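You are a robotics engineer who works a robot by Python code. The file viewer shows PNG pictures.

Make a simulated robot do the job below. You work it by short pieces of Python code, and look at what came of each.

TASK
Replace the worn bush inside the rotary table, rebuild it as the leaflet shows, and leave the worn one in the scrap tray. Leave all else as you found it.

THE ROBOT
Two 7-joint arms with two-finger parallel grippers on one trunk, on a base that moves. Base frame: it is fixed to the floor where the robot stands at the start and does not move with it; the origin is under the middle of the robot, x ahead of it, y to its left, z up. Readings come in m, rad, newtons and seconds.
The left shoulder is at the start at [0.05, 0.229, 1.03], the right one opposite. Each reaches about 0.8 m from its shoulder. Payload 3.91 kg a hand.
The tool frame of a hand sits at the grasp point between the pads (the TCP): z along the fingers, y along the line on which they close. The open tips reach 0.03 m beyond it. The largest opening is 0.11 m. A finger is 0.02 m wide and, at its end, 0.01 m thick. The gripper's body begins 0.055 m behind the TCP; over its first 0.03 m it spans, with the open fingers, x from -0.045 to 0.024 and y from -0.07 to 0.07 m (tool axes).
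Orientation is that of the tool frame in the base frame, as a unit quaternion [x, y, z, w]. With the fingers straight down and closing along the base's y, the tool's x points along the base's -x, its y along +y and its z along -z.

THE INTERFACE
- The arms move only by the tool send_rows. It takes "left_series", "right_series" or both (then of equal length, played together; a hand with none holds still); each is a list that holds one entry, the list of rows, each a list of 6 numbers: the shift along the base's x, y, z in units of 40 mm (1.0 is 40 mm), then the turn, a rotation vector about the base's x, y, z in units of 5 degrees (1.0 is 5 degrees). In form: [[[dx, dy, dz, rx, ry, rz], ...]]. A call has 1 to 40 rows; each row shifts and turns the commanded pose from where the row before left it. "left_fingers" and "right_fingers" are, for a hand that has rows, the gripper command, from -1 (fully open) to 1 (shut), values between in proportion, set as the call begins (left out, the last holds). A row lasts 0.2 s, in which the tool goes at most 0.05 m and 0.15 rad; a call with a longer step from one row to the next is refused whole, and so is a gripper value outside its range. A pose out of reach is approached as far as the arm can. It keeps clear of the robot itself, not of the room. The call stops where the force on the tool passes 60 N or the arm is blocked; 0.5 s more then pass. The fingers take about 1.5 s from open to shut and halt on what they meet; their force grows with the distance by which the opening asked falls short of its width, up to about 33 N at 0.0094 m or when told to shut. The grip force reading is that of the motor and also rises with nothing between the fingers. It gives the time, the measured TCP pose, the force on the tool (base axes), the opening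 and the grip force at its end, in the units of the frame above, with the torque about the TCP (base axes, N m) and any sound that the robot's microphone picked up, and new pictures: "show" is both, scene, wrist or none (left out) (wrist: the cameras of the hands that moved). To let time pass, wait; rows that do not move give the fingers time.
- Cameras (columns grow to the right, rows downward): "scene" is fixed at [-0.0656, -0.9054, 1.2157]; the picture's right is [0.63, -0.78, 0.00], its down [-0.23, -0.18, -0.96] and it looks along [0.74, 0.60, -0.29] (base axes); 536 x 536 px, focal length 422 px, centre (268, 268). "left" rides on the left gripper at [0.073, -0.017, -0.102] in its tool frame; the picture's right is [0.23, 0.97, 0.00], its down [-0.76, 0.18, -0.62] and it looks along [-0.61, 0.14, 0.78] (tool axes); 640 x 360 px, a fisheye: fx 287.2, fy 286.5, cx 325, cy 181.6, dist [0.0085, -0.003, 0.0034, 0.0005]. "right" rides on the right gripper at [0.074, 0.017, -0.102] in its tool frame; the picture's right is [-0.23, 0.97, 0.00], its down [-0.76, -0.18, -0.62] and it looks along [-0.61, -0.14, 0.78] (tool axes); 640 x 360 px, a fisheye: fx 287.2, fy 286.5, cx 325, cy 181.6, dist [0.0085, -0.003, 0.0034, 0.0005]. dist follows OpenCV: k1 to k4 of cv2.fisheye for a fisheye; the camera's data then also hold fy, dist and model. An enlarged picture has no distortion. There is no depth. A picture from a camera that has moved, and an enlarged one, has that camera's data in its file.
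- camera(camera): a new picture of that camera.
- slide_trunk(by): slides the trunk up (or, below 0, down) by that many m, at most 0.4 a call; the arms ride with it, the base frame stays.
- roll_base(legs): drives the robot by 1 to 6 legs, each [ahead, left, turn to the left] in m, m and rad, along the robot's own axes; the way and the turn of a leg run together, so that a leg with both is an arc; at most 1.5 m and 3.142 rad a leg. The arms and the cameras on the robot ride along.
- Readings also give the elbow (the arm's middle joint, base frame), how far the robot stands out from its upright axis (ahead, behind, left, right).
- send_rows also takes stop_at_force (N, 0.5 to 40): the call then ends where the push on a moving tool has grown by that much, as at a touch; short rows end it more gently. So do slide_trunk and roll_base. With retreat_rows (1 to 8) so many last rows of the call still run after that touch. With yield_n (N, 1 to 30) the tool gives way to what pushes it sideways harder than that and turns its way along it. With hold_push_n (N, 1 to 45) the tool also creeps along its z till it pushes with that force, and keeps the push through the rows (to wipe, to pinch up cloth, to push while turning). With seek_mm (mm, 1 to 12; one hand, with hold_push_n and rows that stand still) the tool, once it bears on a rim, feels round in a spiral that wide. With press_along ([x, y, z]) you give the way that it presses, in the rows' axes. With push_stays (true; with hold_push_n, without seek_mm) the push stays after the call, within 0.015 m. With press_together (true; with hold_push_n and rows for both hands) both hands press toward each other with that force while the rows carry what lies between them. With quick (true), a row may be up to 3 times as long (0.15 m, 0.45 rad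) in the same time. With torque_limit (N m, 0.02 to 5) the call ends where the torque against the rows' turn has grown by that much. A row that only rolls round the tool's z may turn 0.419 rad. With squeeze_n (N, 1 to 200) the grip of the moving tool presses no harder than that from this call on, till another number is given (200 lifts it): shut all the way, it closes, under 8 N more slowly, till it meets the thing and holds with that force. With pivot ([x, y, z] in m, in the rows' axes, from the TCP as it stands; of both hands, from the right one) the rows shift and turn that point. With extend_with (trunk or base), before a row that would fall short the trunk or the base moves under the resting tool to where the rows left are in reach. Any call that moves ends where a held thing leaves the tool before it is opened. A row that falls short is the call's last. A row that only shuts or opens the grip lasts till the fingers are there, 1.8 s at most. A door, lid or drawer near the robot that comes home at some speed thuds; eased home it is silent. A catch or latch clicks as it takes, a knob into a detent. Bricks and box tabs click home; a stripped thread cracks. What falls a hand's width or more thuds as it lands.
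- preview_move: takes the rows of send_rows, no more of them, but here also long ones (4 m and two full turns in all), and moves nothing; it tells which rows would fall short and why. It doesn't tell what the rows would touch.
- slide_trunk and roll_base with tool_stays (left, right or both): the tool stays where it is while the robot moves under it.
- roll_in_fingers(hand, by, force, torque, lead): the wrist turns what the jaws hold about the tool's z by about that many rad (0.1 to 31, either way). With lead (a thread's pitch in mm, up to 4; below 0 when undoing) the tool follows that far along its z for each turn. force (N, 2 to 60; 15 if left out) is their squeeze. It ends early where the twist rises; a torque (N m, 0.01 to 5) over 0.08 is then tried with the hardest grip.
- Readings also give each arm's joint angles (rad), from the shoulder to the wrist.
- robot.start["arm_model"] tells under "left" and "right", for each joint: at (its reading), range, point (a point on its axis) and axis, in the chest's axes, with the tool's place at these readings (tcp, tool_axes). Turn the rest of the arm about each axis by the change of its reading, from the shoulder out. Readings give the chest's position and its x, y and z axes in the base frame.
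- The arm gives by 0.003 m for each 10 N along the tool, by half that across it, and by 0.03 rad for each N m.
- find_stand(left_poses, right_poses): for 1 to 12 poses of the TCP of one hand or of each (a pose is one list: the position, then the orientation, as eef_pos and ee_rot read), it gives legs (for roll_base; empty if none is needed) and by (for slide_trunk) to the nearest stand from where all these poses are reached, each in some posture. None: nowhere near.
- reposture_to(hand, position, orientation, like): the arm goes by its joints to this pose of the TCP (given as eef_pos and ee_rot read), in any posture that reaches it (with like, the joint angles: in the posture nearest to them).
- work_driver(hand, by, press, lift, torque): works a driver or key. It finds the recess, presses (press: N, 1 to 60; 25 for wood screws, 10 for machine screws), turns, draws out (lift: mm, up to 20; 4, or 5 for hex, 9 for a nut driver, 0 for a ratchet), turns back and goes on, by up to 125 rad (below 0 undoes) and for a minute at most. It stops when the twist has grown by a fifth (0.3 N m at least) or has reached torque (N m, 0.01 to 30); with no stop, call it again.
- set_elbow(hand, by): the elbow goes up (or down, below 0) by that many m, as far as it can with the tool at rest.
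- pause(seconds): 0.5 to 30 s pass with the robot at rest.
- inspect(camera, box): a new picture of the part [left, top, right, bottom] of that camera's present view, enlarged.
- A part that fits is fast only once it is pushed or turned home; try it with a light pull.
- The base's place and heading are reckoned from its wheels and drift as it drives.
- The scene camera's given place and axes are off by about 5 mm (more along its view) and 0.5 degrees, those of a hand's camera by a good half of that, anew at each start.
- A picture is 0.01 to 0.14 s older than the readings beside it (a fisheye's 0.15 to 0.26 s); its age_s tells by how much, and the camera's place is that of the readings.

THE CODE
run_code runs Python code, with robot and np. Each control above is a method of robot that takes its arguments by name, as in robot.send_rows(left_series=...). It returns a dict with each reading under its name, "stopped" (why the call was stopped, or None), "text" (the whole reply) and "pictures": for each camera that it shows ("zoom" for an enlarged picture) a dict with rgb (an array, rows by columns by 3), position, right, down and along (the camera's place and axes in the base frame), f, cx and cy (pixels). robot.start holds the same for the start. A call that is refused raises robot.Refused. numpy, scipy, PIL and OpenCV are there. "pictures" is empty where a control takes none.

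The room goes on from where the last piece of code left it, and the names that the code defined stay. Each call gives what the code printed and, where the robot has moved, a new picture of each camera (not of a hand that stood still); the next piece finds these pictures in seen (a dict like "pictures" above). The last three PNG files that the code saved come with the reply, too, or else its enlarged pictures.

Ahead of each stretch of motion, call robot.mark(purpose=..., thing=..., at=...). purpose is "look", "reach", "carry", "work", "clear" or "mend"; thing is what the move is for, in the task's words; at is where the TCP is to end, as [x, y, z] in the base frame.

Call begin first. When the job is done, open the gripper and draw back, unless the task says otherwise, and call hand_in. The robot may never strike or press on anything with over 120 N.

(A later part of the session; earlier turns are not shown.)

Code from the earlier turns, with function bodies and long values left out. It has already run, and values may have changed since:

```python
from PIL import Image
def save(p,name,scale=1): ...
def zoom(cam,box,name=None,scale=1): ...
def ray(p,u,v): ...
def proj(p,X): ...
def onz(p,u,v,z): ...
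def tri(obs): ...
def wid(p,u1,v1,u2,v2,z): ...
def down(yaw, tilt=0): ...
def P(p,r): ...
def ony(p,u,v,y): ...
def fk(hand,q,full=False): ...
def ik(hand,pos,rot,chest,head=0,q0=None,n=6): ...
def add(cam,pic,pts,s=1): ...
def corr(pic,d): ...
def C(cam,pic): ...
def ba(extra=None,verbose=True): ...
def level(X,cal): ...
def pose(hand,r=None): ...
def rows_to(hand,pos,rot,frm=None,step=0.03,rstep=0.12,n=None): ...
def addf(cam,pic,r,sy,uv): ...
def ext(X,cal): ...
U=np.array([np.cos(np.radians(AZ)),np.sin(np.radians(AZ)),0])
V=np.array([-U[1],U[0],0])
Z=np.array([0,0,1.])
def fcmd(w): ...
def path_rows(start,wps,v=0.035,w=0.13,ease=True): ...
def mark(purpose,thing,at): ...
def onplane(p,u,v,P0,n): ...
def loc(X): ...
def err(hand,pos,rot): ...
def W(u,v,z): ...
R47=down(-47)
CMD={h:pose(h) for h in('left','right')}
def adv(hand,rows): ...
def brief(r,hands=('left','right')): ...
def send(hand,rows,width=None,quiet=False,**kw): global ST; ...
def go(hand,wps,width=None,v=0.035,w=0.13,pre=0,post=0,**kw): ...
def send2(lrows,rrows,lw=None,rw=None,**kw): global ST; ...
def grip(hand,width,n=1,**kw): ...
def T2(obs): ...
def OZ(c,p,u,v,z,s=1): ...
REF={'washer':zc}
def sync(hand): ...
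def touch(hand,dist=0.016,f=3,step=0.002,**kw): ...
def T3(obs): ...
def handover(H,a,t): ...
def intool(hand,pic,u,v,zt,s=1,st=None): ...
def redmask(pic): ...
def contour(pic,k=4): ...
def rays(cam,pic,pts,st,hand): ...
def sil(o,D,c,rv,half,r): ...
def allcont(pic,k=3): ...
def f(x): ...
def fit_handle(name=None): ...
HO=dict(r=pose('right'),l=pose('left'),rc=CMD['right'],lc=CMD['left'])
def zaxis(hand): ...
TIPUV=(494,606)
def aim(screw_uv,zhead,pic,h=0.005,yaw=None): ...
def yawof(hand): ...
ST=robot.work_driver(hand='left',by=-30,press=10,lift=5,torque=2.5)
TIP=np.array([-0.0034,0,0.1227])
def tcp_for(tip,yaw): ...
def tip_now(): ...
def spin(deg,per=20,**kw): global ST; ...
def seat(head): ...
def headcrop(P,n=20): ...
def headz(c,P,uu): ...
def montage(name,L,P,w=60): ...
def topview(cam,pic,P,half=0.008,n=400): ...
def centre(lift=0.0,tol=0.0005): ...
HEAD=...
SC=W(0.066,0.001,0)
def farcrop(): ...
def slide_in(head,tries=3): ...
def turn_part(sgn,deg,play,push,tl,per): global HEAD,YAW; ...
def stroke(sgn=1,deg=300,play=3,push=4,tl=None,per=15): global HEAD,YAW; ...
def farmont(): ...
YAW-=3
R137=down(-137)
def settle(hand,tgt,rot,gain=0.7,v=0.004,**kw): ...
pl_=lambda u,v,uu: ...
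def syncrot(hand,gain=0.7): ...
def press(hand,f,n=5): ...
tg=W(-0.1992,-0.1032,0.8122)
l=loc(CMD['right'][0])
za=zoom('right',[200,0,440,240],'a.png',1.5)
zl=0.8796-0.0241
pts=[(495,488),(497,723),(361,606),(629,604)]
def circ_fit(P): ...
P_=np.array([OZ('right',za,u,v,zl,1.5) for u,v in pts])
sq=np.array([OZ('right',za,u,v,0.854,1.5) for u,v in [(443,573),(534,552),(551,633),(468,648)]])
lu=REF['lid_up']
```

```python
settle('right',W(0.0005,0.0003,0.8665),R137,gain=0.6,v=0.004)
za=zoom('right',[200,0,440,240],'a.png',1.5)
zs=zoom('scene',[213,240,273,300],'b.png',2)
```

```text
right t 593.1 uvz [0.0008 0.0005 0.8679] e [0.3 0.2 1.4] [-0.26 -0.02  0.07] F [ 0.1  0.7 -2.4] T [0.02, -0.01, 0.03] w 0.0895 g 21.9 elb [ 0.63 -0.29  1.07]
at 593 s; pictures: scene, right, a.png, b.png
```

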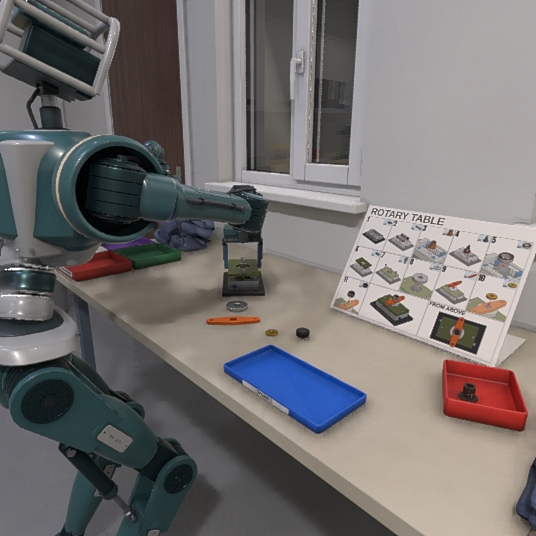

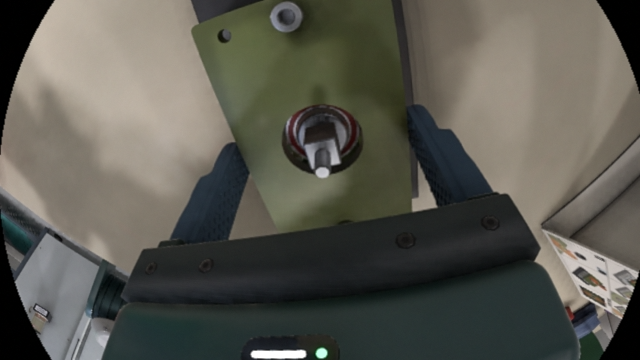

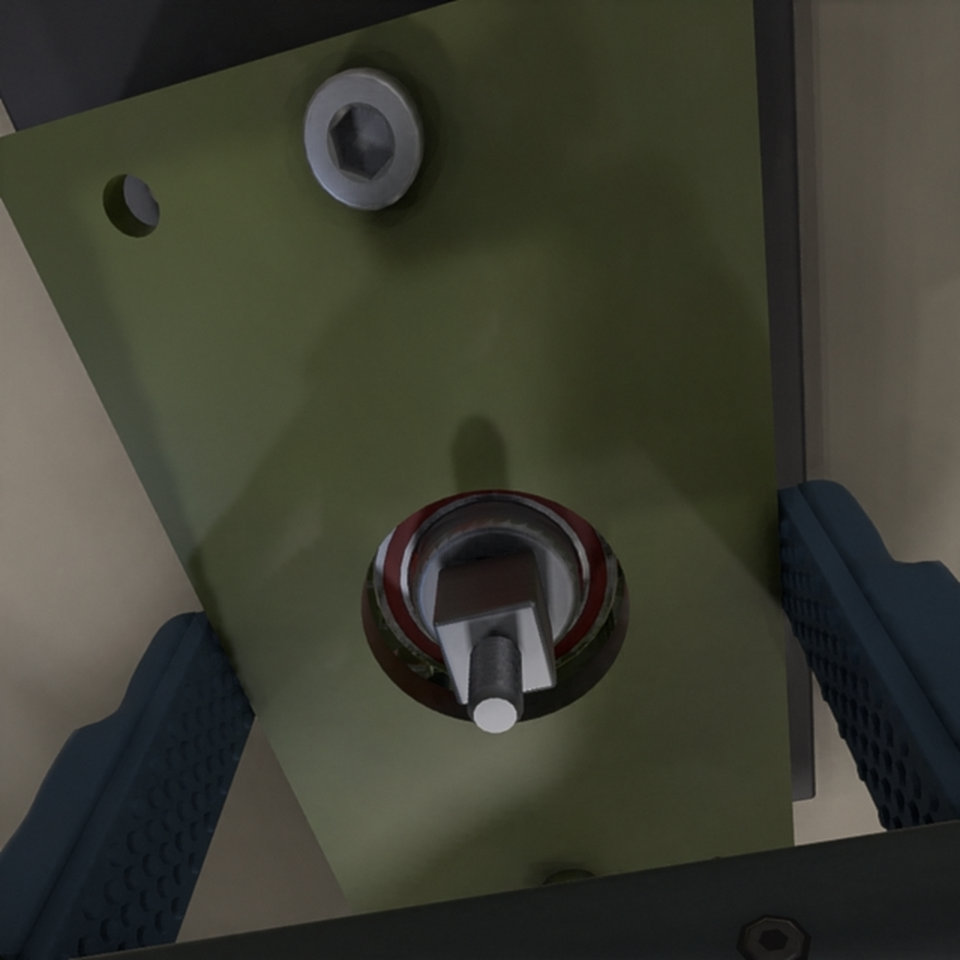

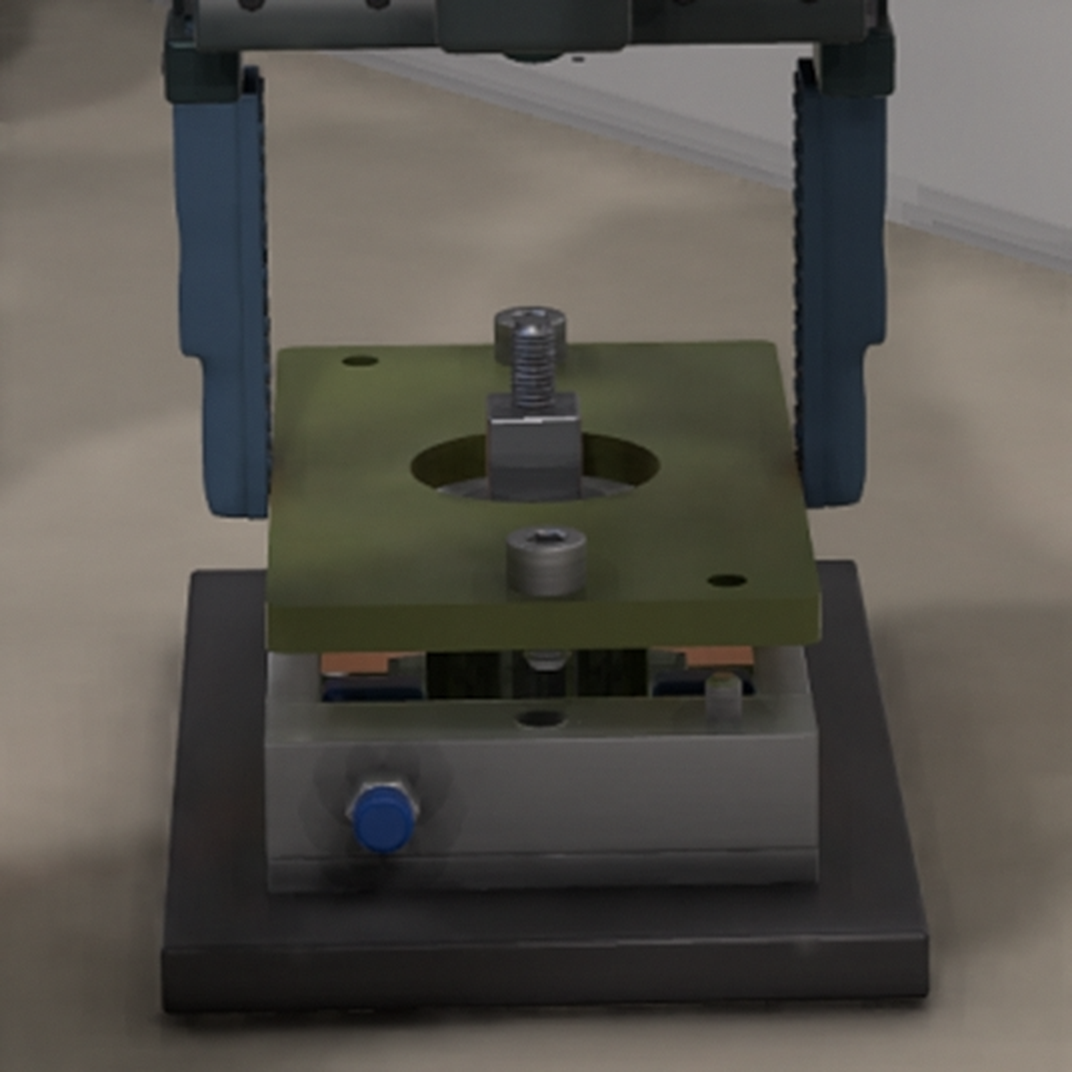

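```python
touch('right',0.020,5)
za=zoom('right',[200,0,440,240],'a.png',1.5)
zs=zoom('scene',[213,240,273,300],'b.png',2)
```

```text
right t 595.8 uvz [0.0001 0.001  0.852 ] e [-0.4  0.7  0. ] [-0.26 -0.02  0.07] F [ 0.1  1.  -3.2] T [0.02, 0.01, -0.02] w 0.0895 g 22.7 elb [ 0.63 -0.29  1.06]
  >> ["stopped in row 10 (right hand): the force on the tool changed by as much as was asked; the commanded pose now lies on the row's line, as far along as the tool got"]
at 596 s; pictures: scene, right, a.png, b.png
```

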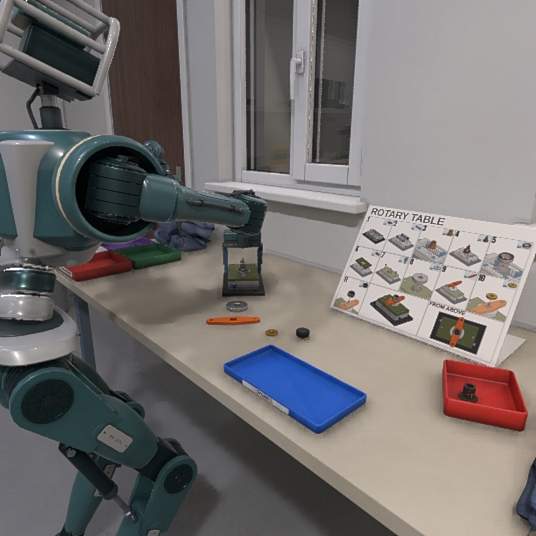

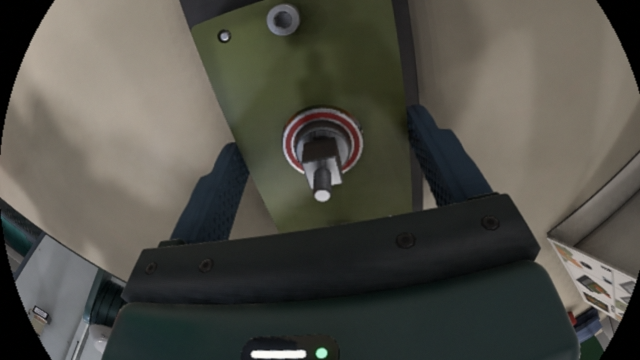

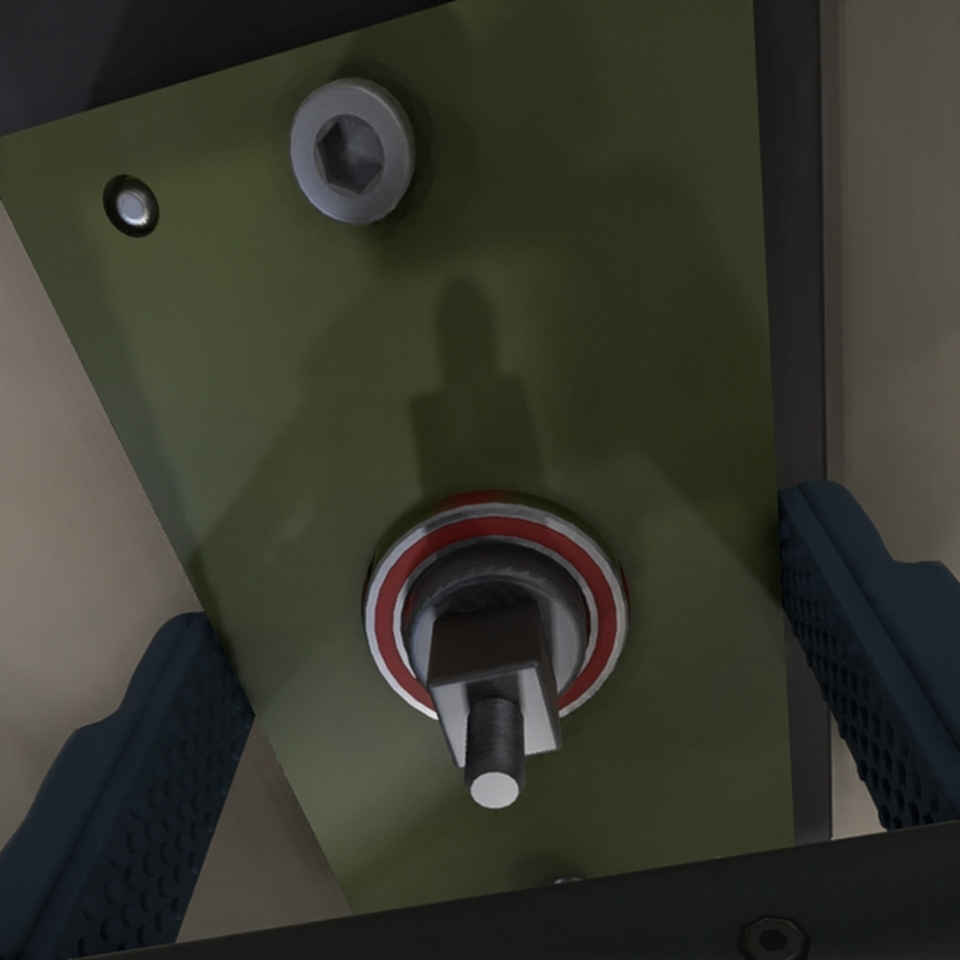

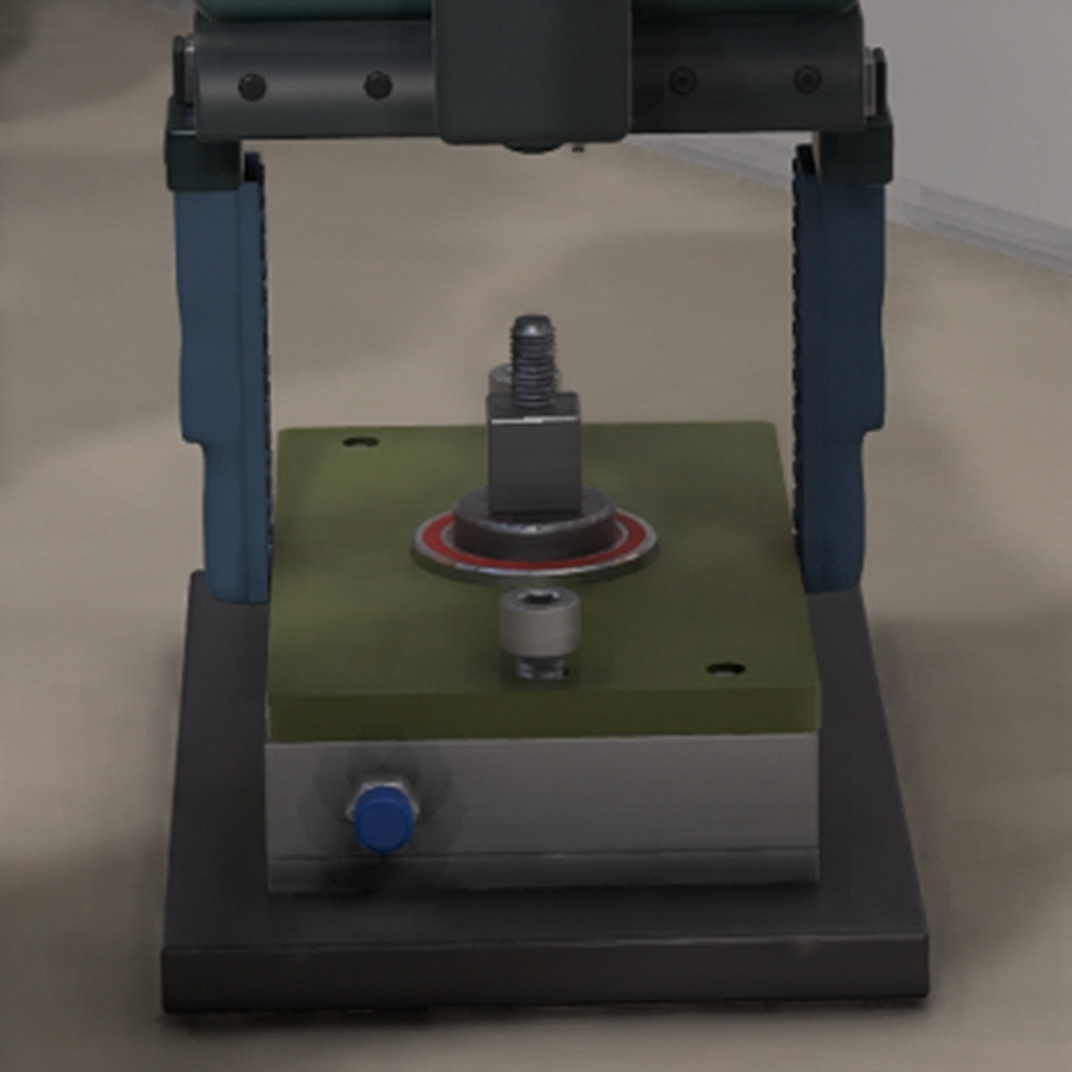

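```python
print(SC,YAW,HEAD,TIP)
for k,v in HO.items():
    try: print(k,np.round(v[0],4),v[1].as_quat().round(3))
    except Exception as e: print(k,v)
hx=np.array([OZ('right',za,u,v,0.8405,1.5) for u,v in [(338,118),(372,122),(383,162),(359,193),(326,184),(314,149)]])
c=hx.mean(0); print(c,np.degrees(np.arctan2(hx[:,1]-c[1],hx[:,0]-c[0])).round(1),np.hypot(*(hx-c)[:,:2].T).round(4))
zf=zoom('right',[262,0,304,42],'a.png',1.2)
```

```text
[ 0.8984 -0.0332  0.    ] 280 0.8408316666666669 [-0.0034  0.      0.1227]
r [ 0.723  -0.0954  0.9897] [-0.353  0.679  0.298  0.571]
l [ 0.7365 -0.0733  1.0253] [-0.458  0.885 -0.04  -0.078]
rc [ 0.7225 -0.0949  0.989 ] [-0.354  0.679  0.297  0.57 ]
lc [ 0.7357 -0.0743  1.0251] [ 0.46  -0.884  0.04   0.077]
[0.0648 0.0017 0.8405] [  -0.6  -55.8 -112.8  178.9  121.    68.9] [0.0033 0.0039 0.0036 0.0035 0.0037 0.0036]
at 596 s; pictures: a.png
```

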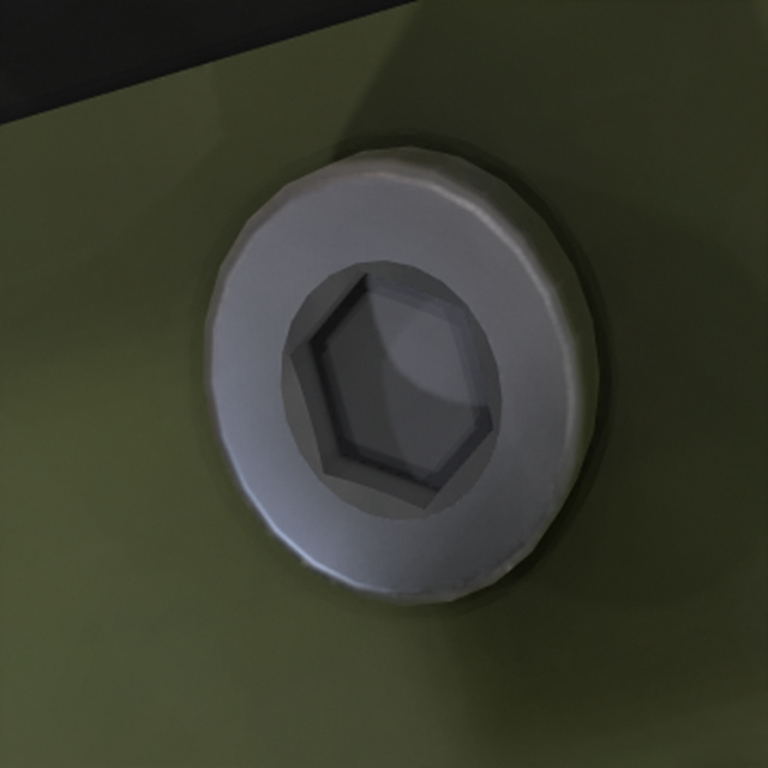

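```python
hx=np.array([OZ('right',zf,u,v,0.840,1.2) for u,v in [(368,273),(291,353),(323,472),(425,508),(493,428)]])
hx=np.array([loc(onz(C('right',zf),u/1.2,v/1.2,0.840)) for u,v in [(368,273),(291,353),(323,472),(425,508),(493,428)]])
c=(hx[0]+hx[3]+hx[1]+hx[4])/4; an=np.degrees(np.arctan2(hx[:,1]-c[1],hx[:,0]-c[0])); print(c,an.round(1),((an+43)%60).round(1))
mark('work','lid',pose('right')[0])
press('right',5,n=3)
l=loc(CMD['right'][0])
mark('clear','lid',W(l[0],l[1],0.915))
go('right',[(W(l[0],l[1],0.918),R137)],width=0.104,v=0.022,pre=2,squeeze_n=200)
e=pose('right')[0]-CMD['right'][0]; CMD['right']=(CMD['right'][0]+np.array([0,0,e[2]]),CMD['right'][1])
pr=robot.camera(camera='right')['pictures']['right']
uv=proj(C('right',pr),W(-0.0654,0.001,0.8405))[0]; print(uv)
zn=zoom('right',[uv[0]-25,uv[1]-25,uv[0]+25,uv[1]+25],'a.png',1.2)
tv=topview('right',zn,W(-0.0654,0.001,0.8405),0.010,600); Image.fromarray(tv).save('b.png')
zs=zoom('scene',[213,240,273,300],'c.png',2)
```

```text
[0.0646 0.0017 0.84  ] [  -3.7   58.8  117.7  178.5 -120.9] [39.3 41.8 40.7 41.5 42.1]
right t 596.6 uvz [0.0002 0.0011 0.852 ] e [-0.3  0.8  0. ] [-0.26 -0.02  0.07] F [-1.8  1.6  2.7] T [-0.07, 0.04, -0.04] w 0.0895 g 22.4 elb [ 0.63 -0.29  1.06]
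right t 599.3 uvz [-0.0005  0.0008  0.9157] e [-1.   0.5 -2.3] [-0.15 -0.06  0.07] F [ 0.1 -0.5  0. ] T [-0.02, 0.01, 0.0] w 0.1036 g 0.1 elb [ 0.64 -0.29  1.09]
[342.5115 180.4558]
at 599 s; pictures: scene, right, a.png, b.png, c.png
```

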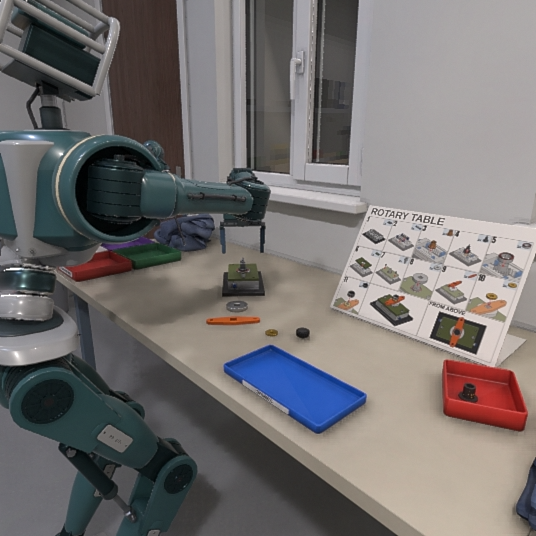

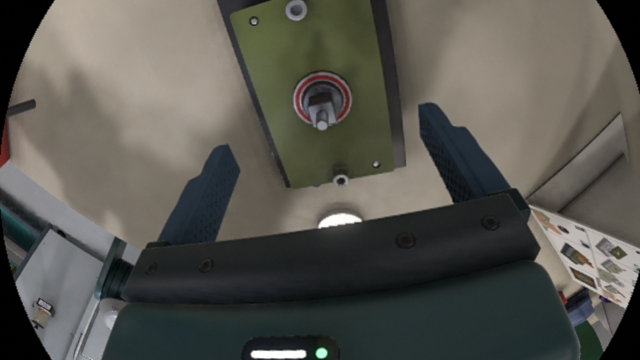

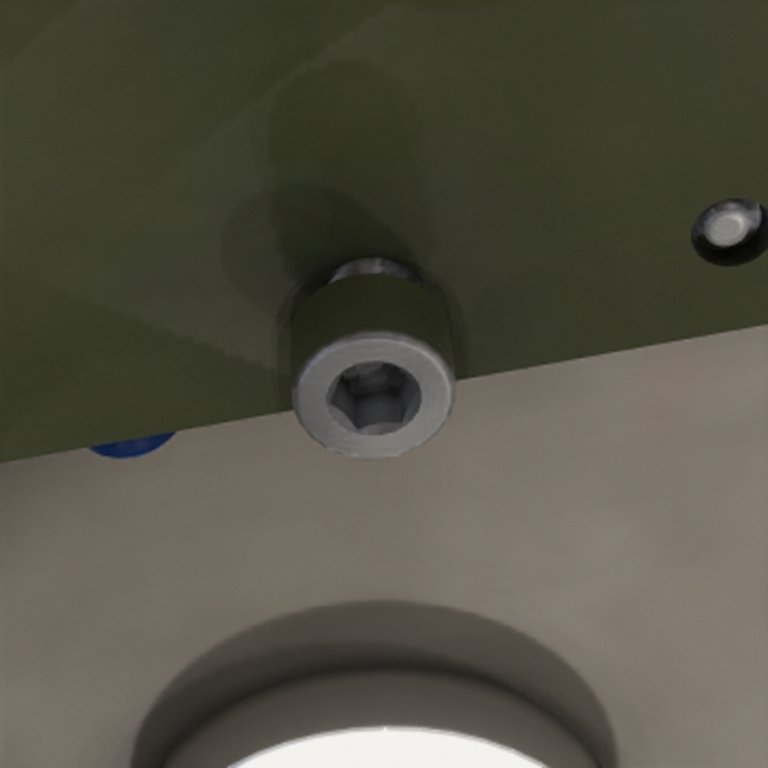

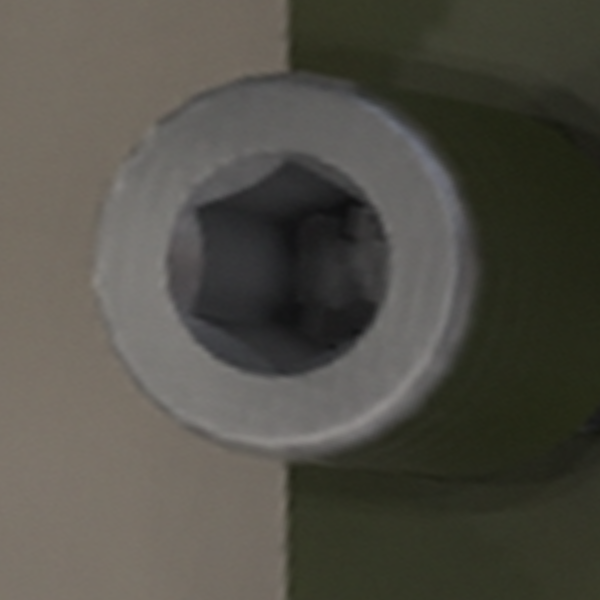

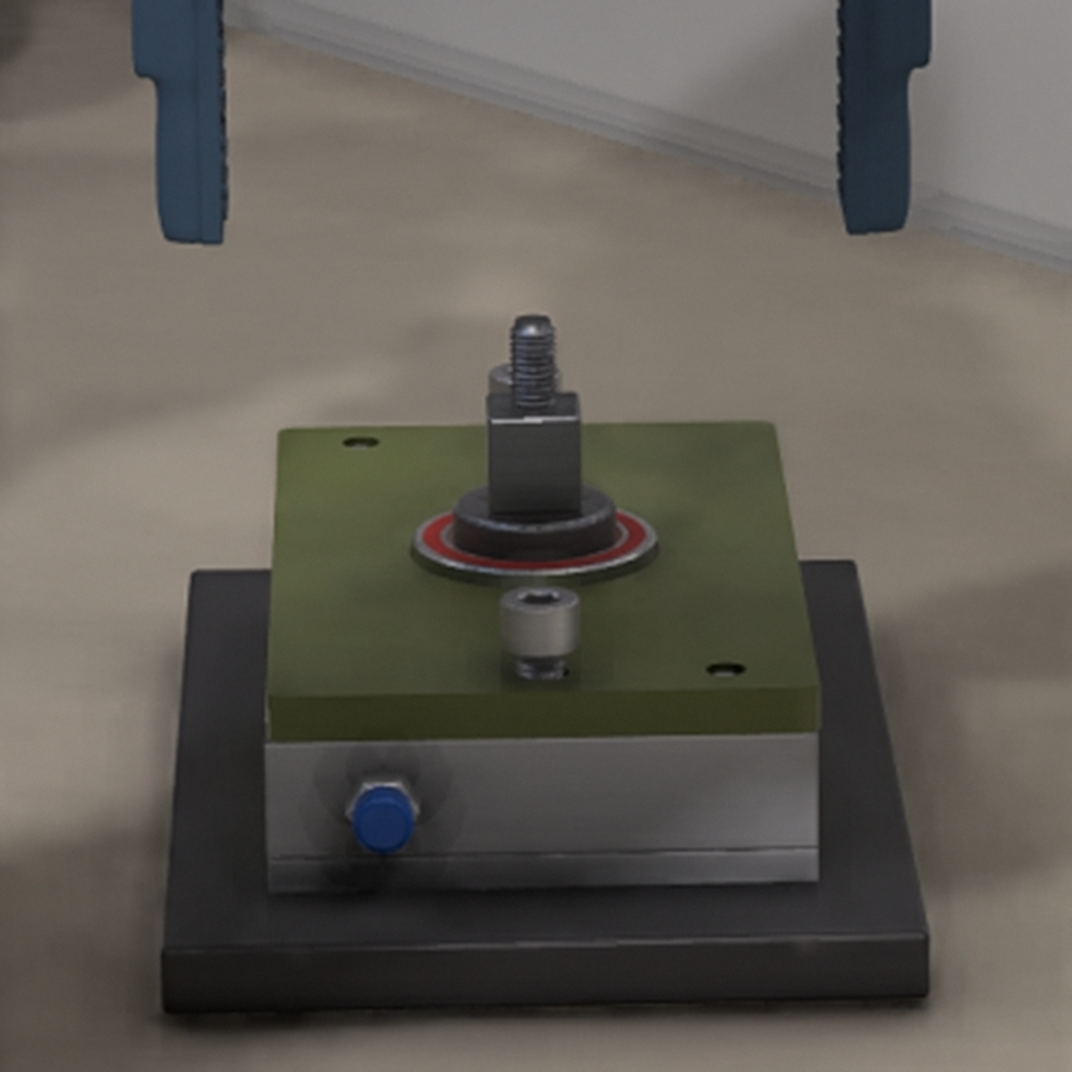

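```python
RW=W(-0.27,-0.14,0.92)
mark('clear','lid',RW)
go('right',[(W(-0.03,-0.02,0.925),down(-130)),(RW,R47)],width=0.072,v=0.04,w=0.14)
SC=W(0.066,0.001,0); HEAD=0.8403; YAW=281
tg=tcp_for(SC+Z*(HEAD+0.013),YAW)
mark('carry','hex key',tg)
go('left',[(tcp_for(SC+Z*0.885+V*0.03+U*0.01,YAW),down(YAW)),(tcp_for(SC+Z*0.872,YAW),down(YAW)),(tg,down(YAW))],v=0.025)
zaxis('left'); print(loc(tip_now()))
zl_=zoom('left',[280,40,360,120],'a.png',1.5)
zs=zoom('scene',[228,250,258,280],'b.png',2)
print(TIPUV)
```

```text
right t 602.5 uvz [-0.2695 -0.14    0.9199] e [ 0.5 -0.  -0.1] [ 0.35 -0.22  0.23] F [0.5 0.2 0.2] T [-0.03, 0.0, 0.0] w 0.0715 g 0.1 elb [ 0.49 -0.53  1.09]
left t 605.2 uvz [0.0677 0.0017 0.9765] e [-0.1 -2.2  0.5] [ 0.58 -0.04  0.03] F [-0.8 -0.7  0. ] T [-0.01, -0.01, 0.01] w 0.0791 g 32.9 elb [0.71 0.2  1.13]
left lean u,v deg [0.04 0.58] yaw -79.0 q [1.534, 0.267, -1.375, 1.087, -1.689, 1.726, 2.726]
[0.066  0.     0.8538]
(494, 606)
at 605 s; pictures: scene, right, left, a.png, b.png
```

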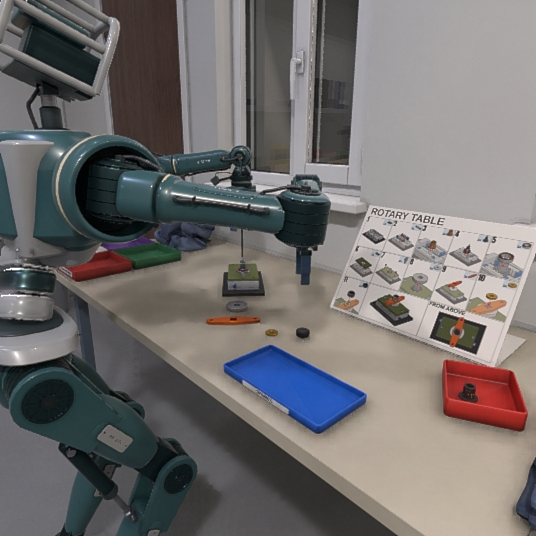

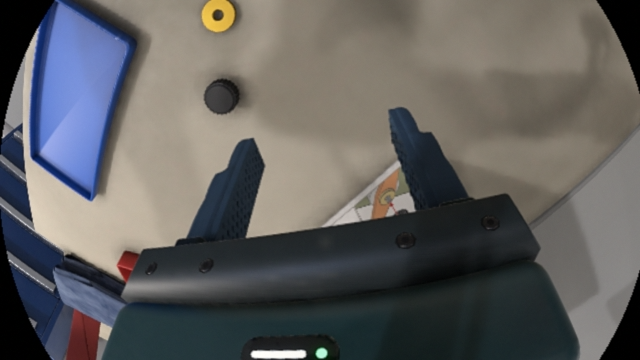

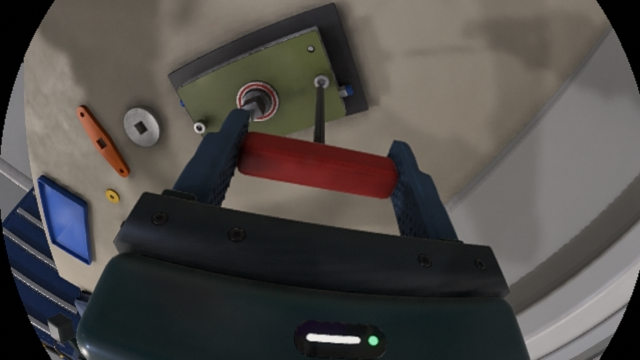

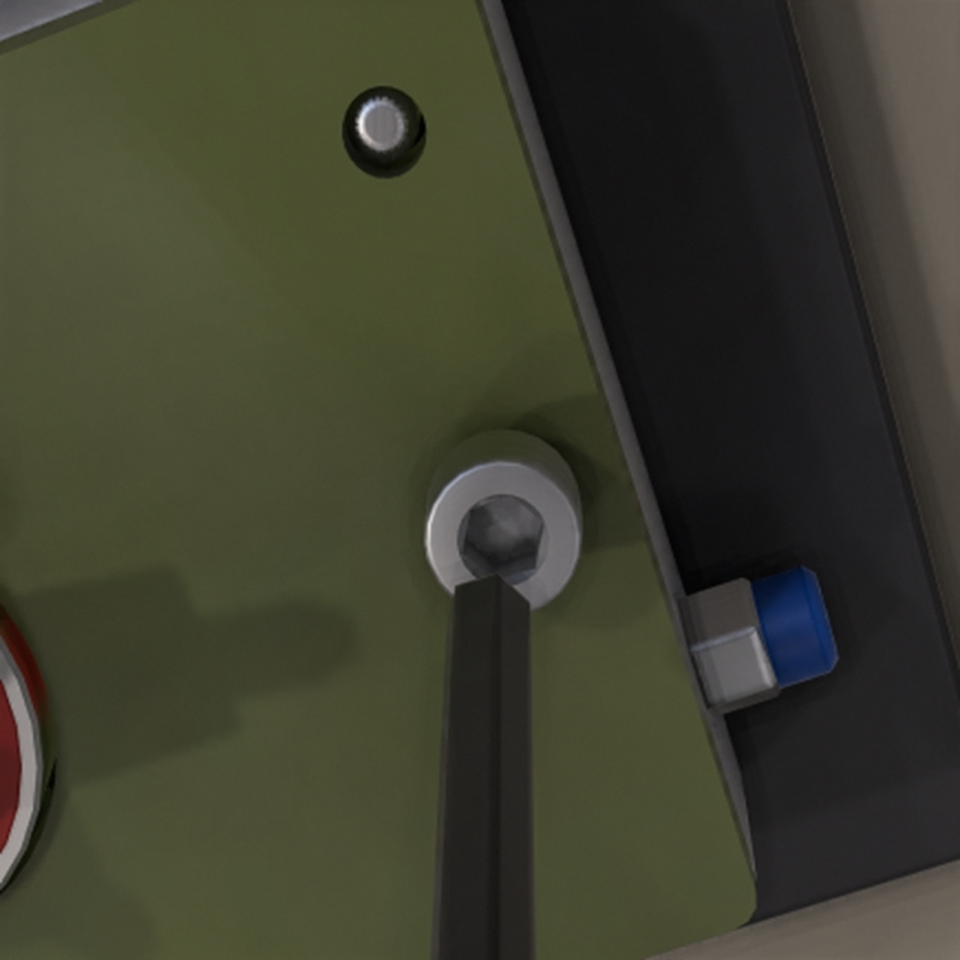

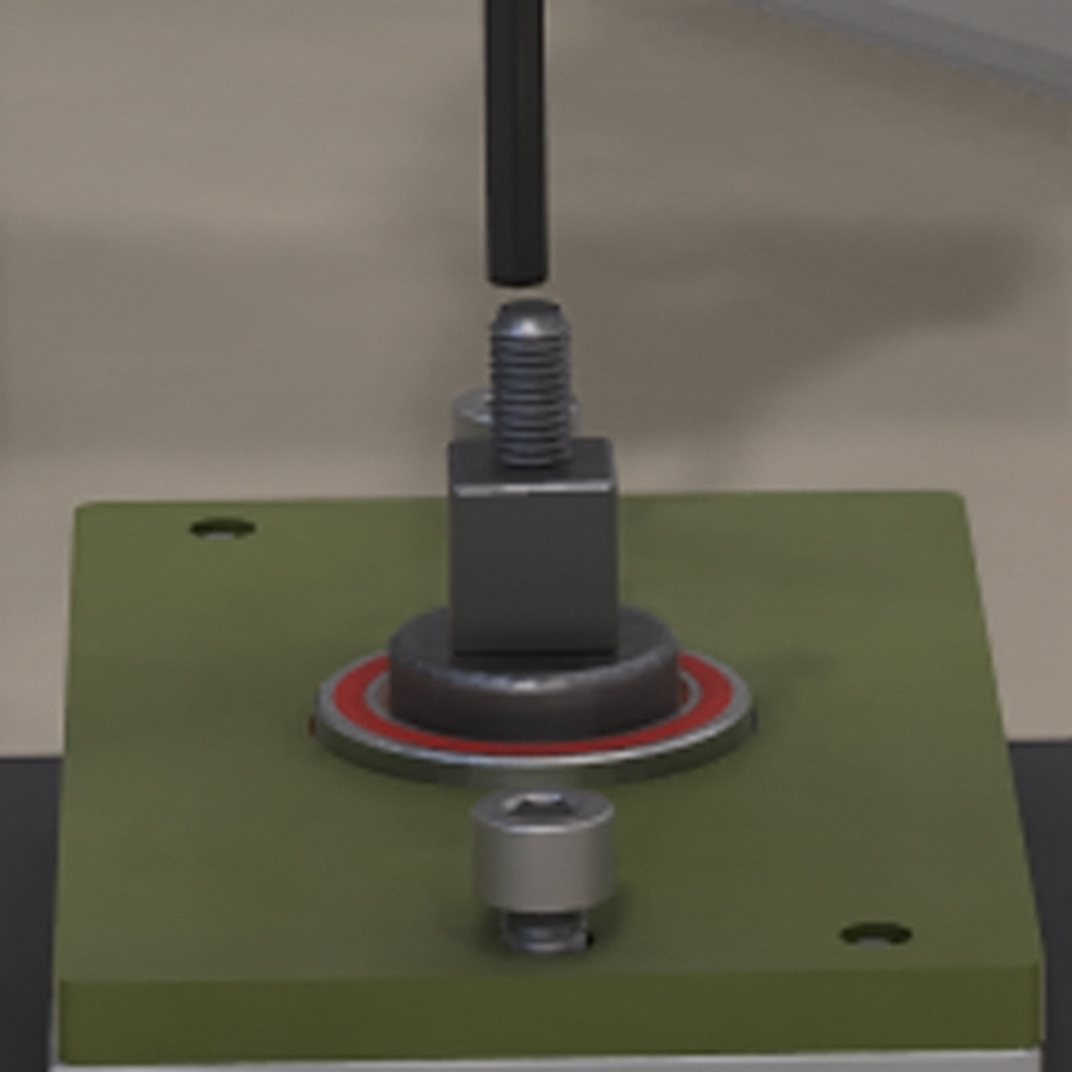

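```python
d=aim((502,538),HEAD,zl_,h=0.004)
c=CMD['left']; dd=np.array([d@U,d@V,d[2]])
dd[1]=0.5*dd[1]
mark('work','cap screw',c[0]+d-Z*0.008)
go('left',[(c[0]+U*dd[0]+V*dd[1]+Z*dd[2],c[1])],v=0.005)
dep=seat(HEAD)
print(loc(tip_now()))
zl_=zoom('left',[280,40,360,120],'a.png',1.5)
zs=zoom('scene',[228,250,258,280],'b.png',2)
```

```text
shift uvz [ 0.7  0.6 -9.5]
left t 606.4 uvz [0.0699 0.0037 0.9676] e [ 1.4 -0.5  1.1] [ 0.58 -0.04  0.03] F [-0.4  0.2 -0.7] T [0.0, 0.0, 0.0] w 0.0791 g 33.2 elb [0.71 0.2  1.12]
left t 608.3 uvz [0.0699 0.0037 0.9586] e [ 1.4 -0.5  0. ] [ 0.47 -0.05  0.03] F [ 1.6 -0.2  1. ] T [0.01, 0.0, -0.02] w 0.0791 g 33.2 elb [0.71 0.2  1.12]
  >> ["stopped in row 6 (left hand): the force on the tool changed by as much as was asked; the commanded pose now lies on the row's line, as far along as the tool got"]
depth mm 4.4
[0.0682 0.0018 0.8359]
at 608 s; pictures: scene, left, a.png, b.png
```

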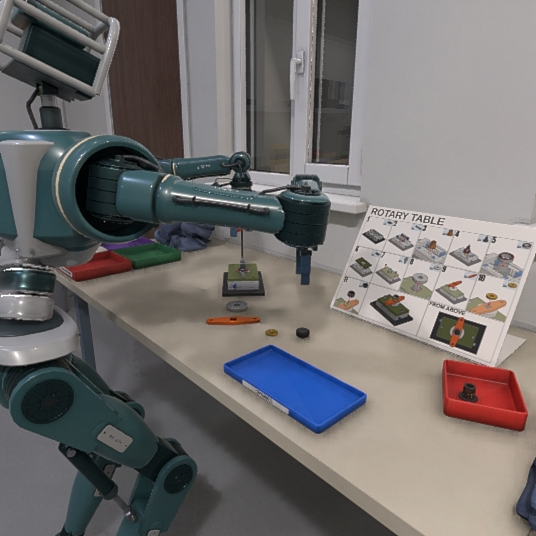

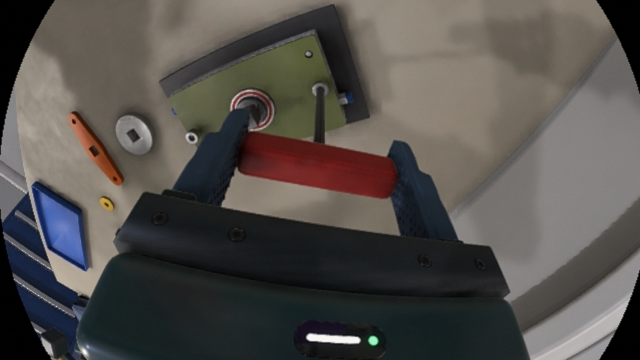

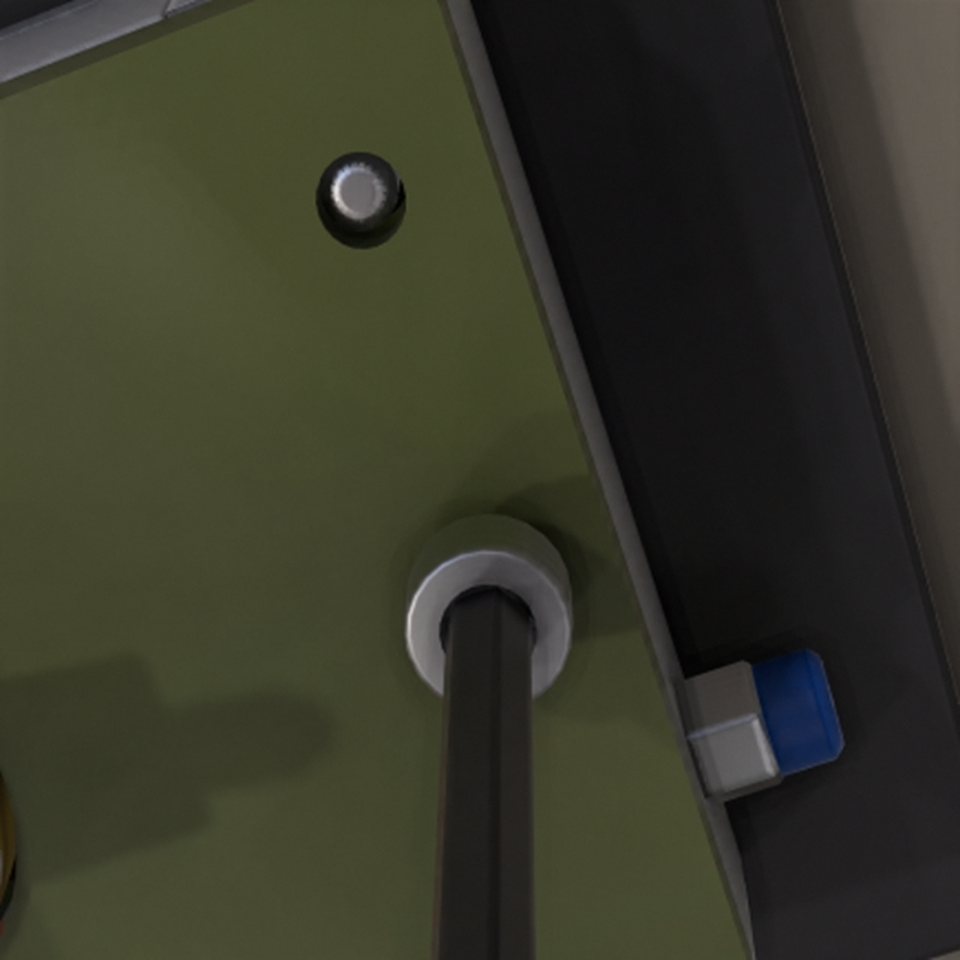

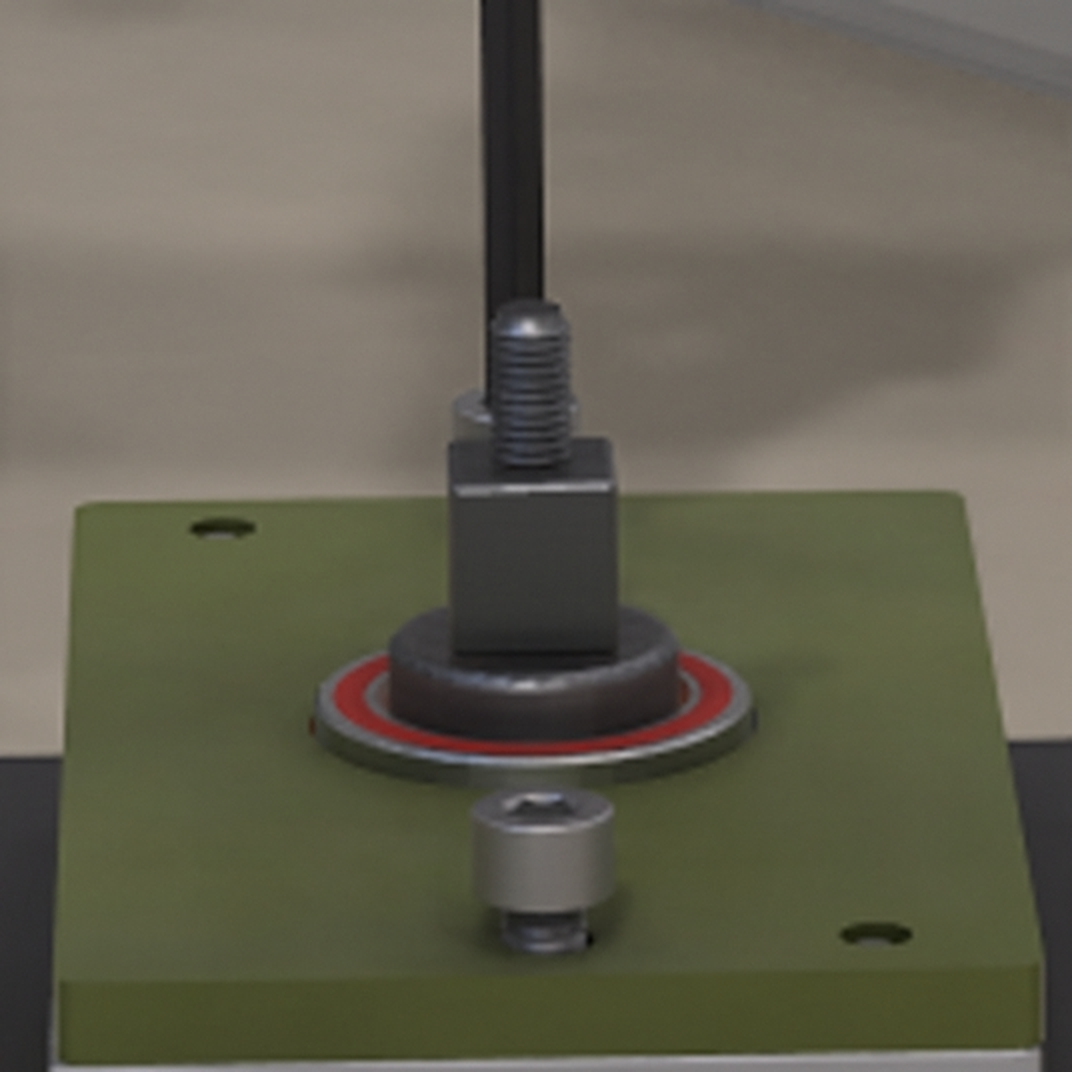

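```python
mark('work','cap screw',pose('left')[0])
ok=turn_part(-1,300,3,4,0.8,15)
print(ok,YAW,HEAD); zaxis('left')
zl_=zoom('left',[280,40,360,120],'a.png',1.5)
zs=zoom('scene',[228,250,258,280],'b.png',2)
```

```text
left t 613.3 uvz [0.065  0.0034 0.9579] e [-0.3 -1.   0. ] [ 0.35  0.11 -0.01] F [0.2 1.  3.6] T [0.04, 0.01, 0.02] w 0.0791 g 32.8 elb [0.71 0.21 1.13]
tip [0.0662 0.0011 0.8352] head 0.8393
True -22 0.8392583333333333
left lean u,v deg [-0.11  0.35] yaw -22.0 q [1.559, 0.283, -1.494, 1.107, -1.611, 1.637, -2.546]
at 613 s; pictures: scene, left, a.png, b.png
```

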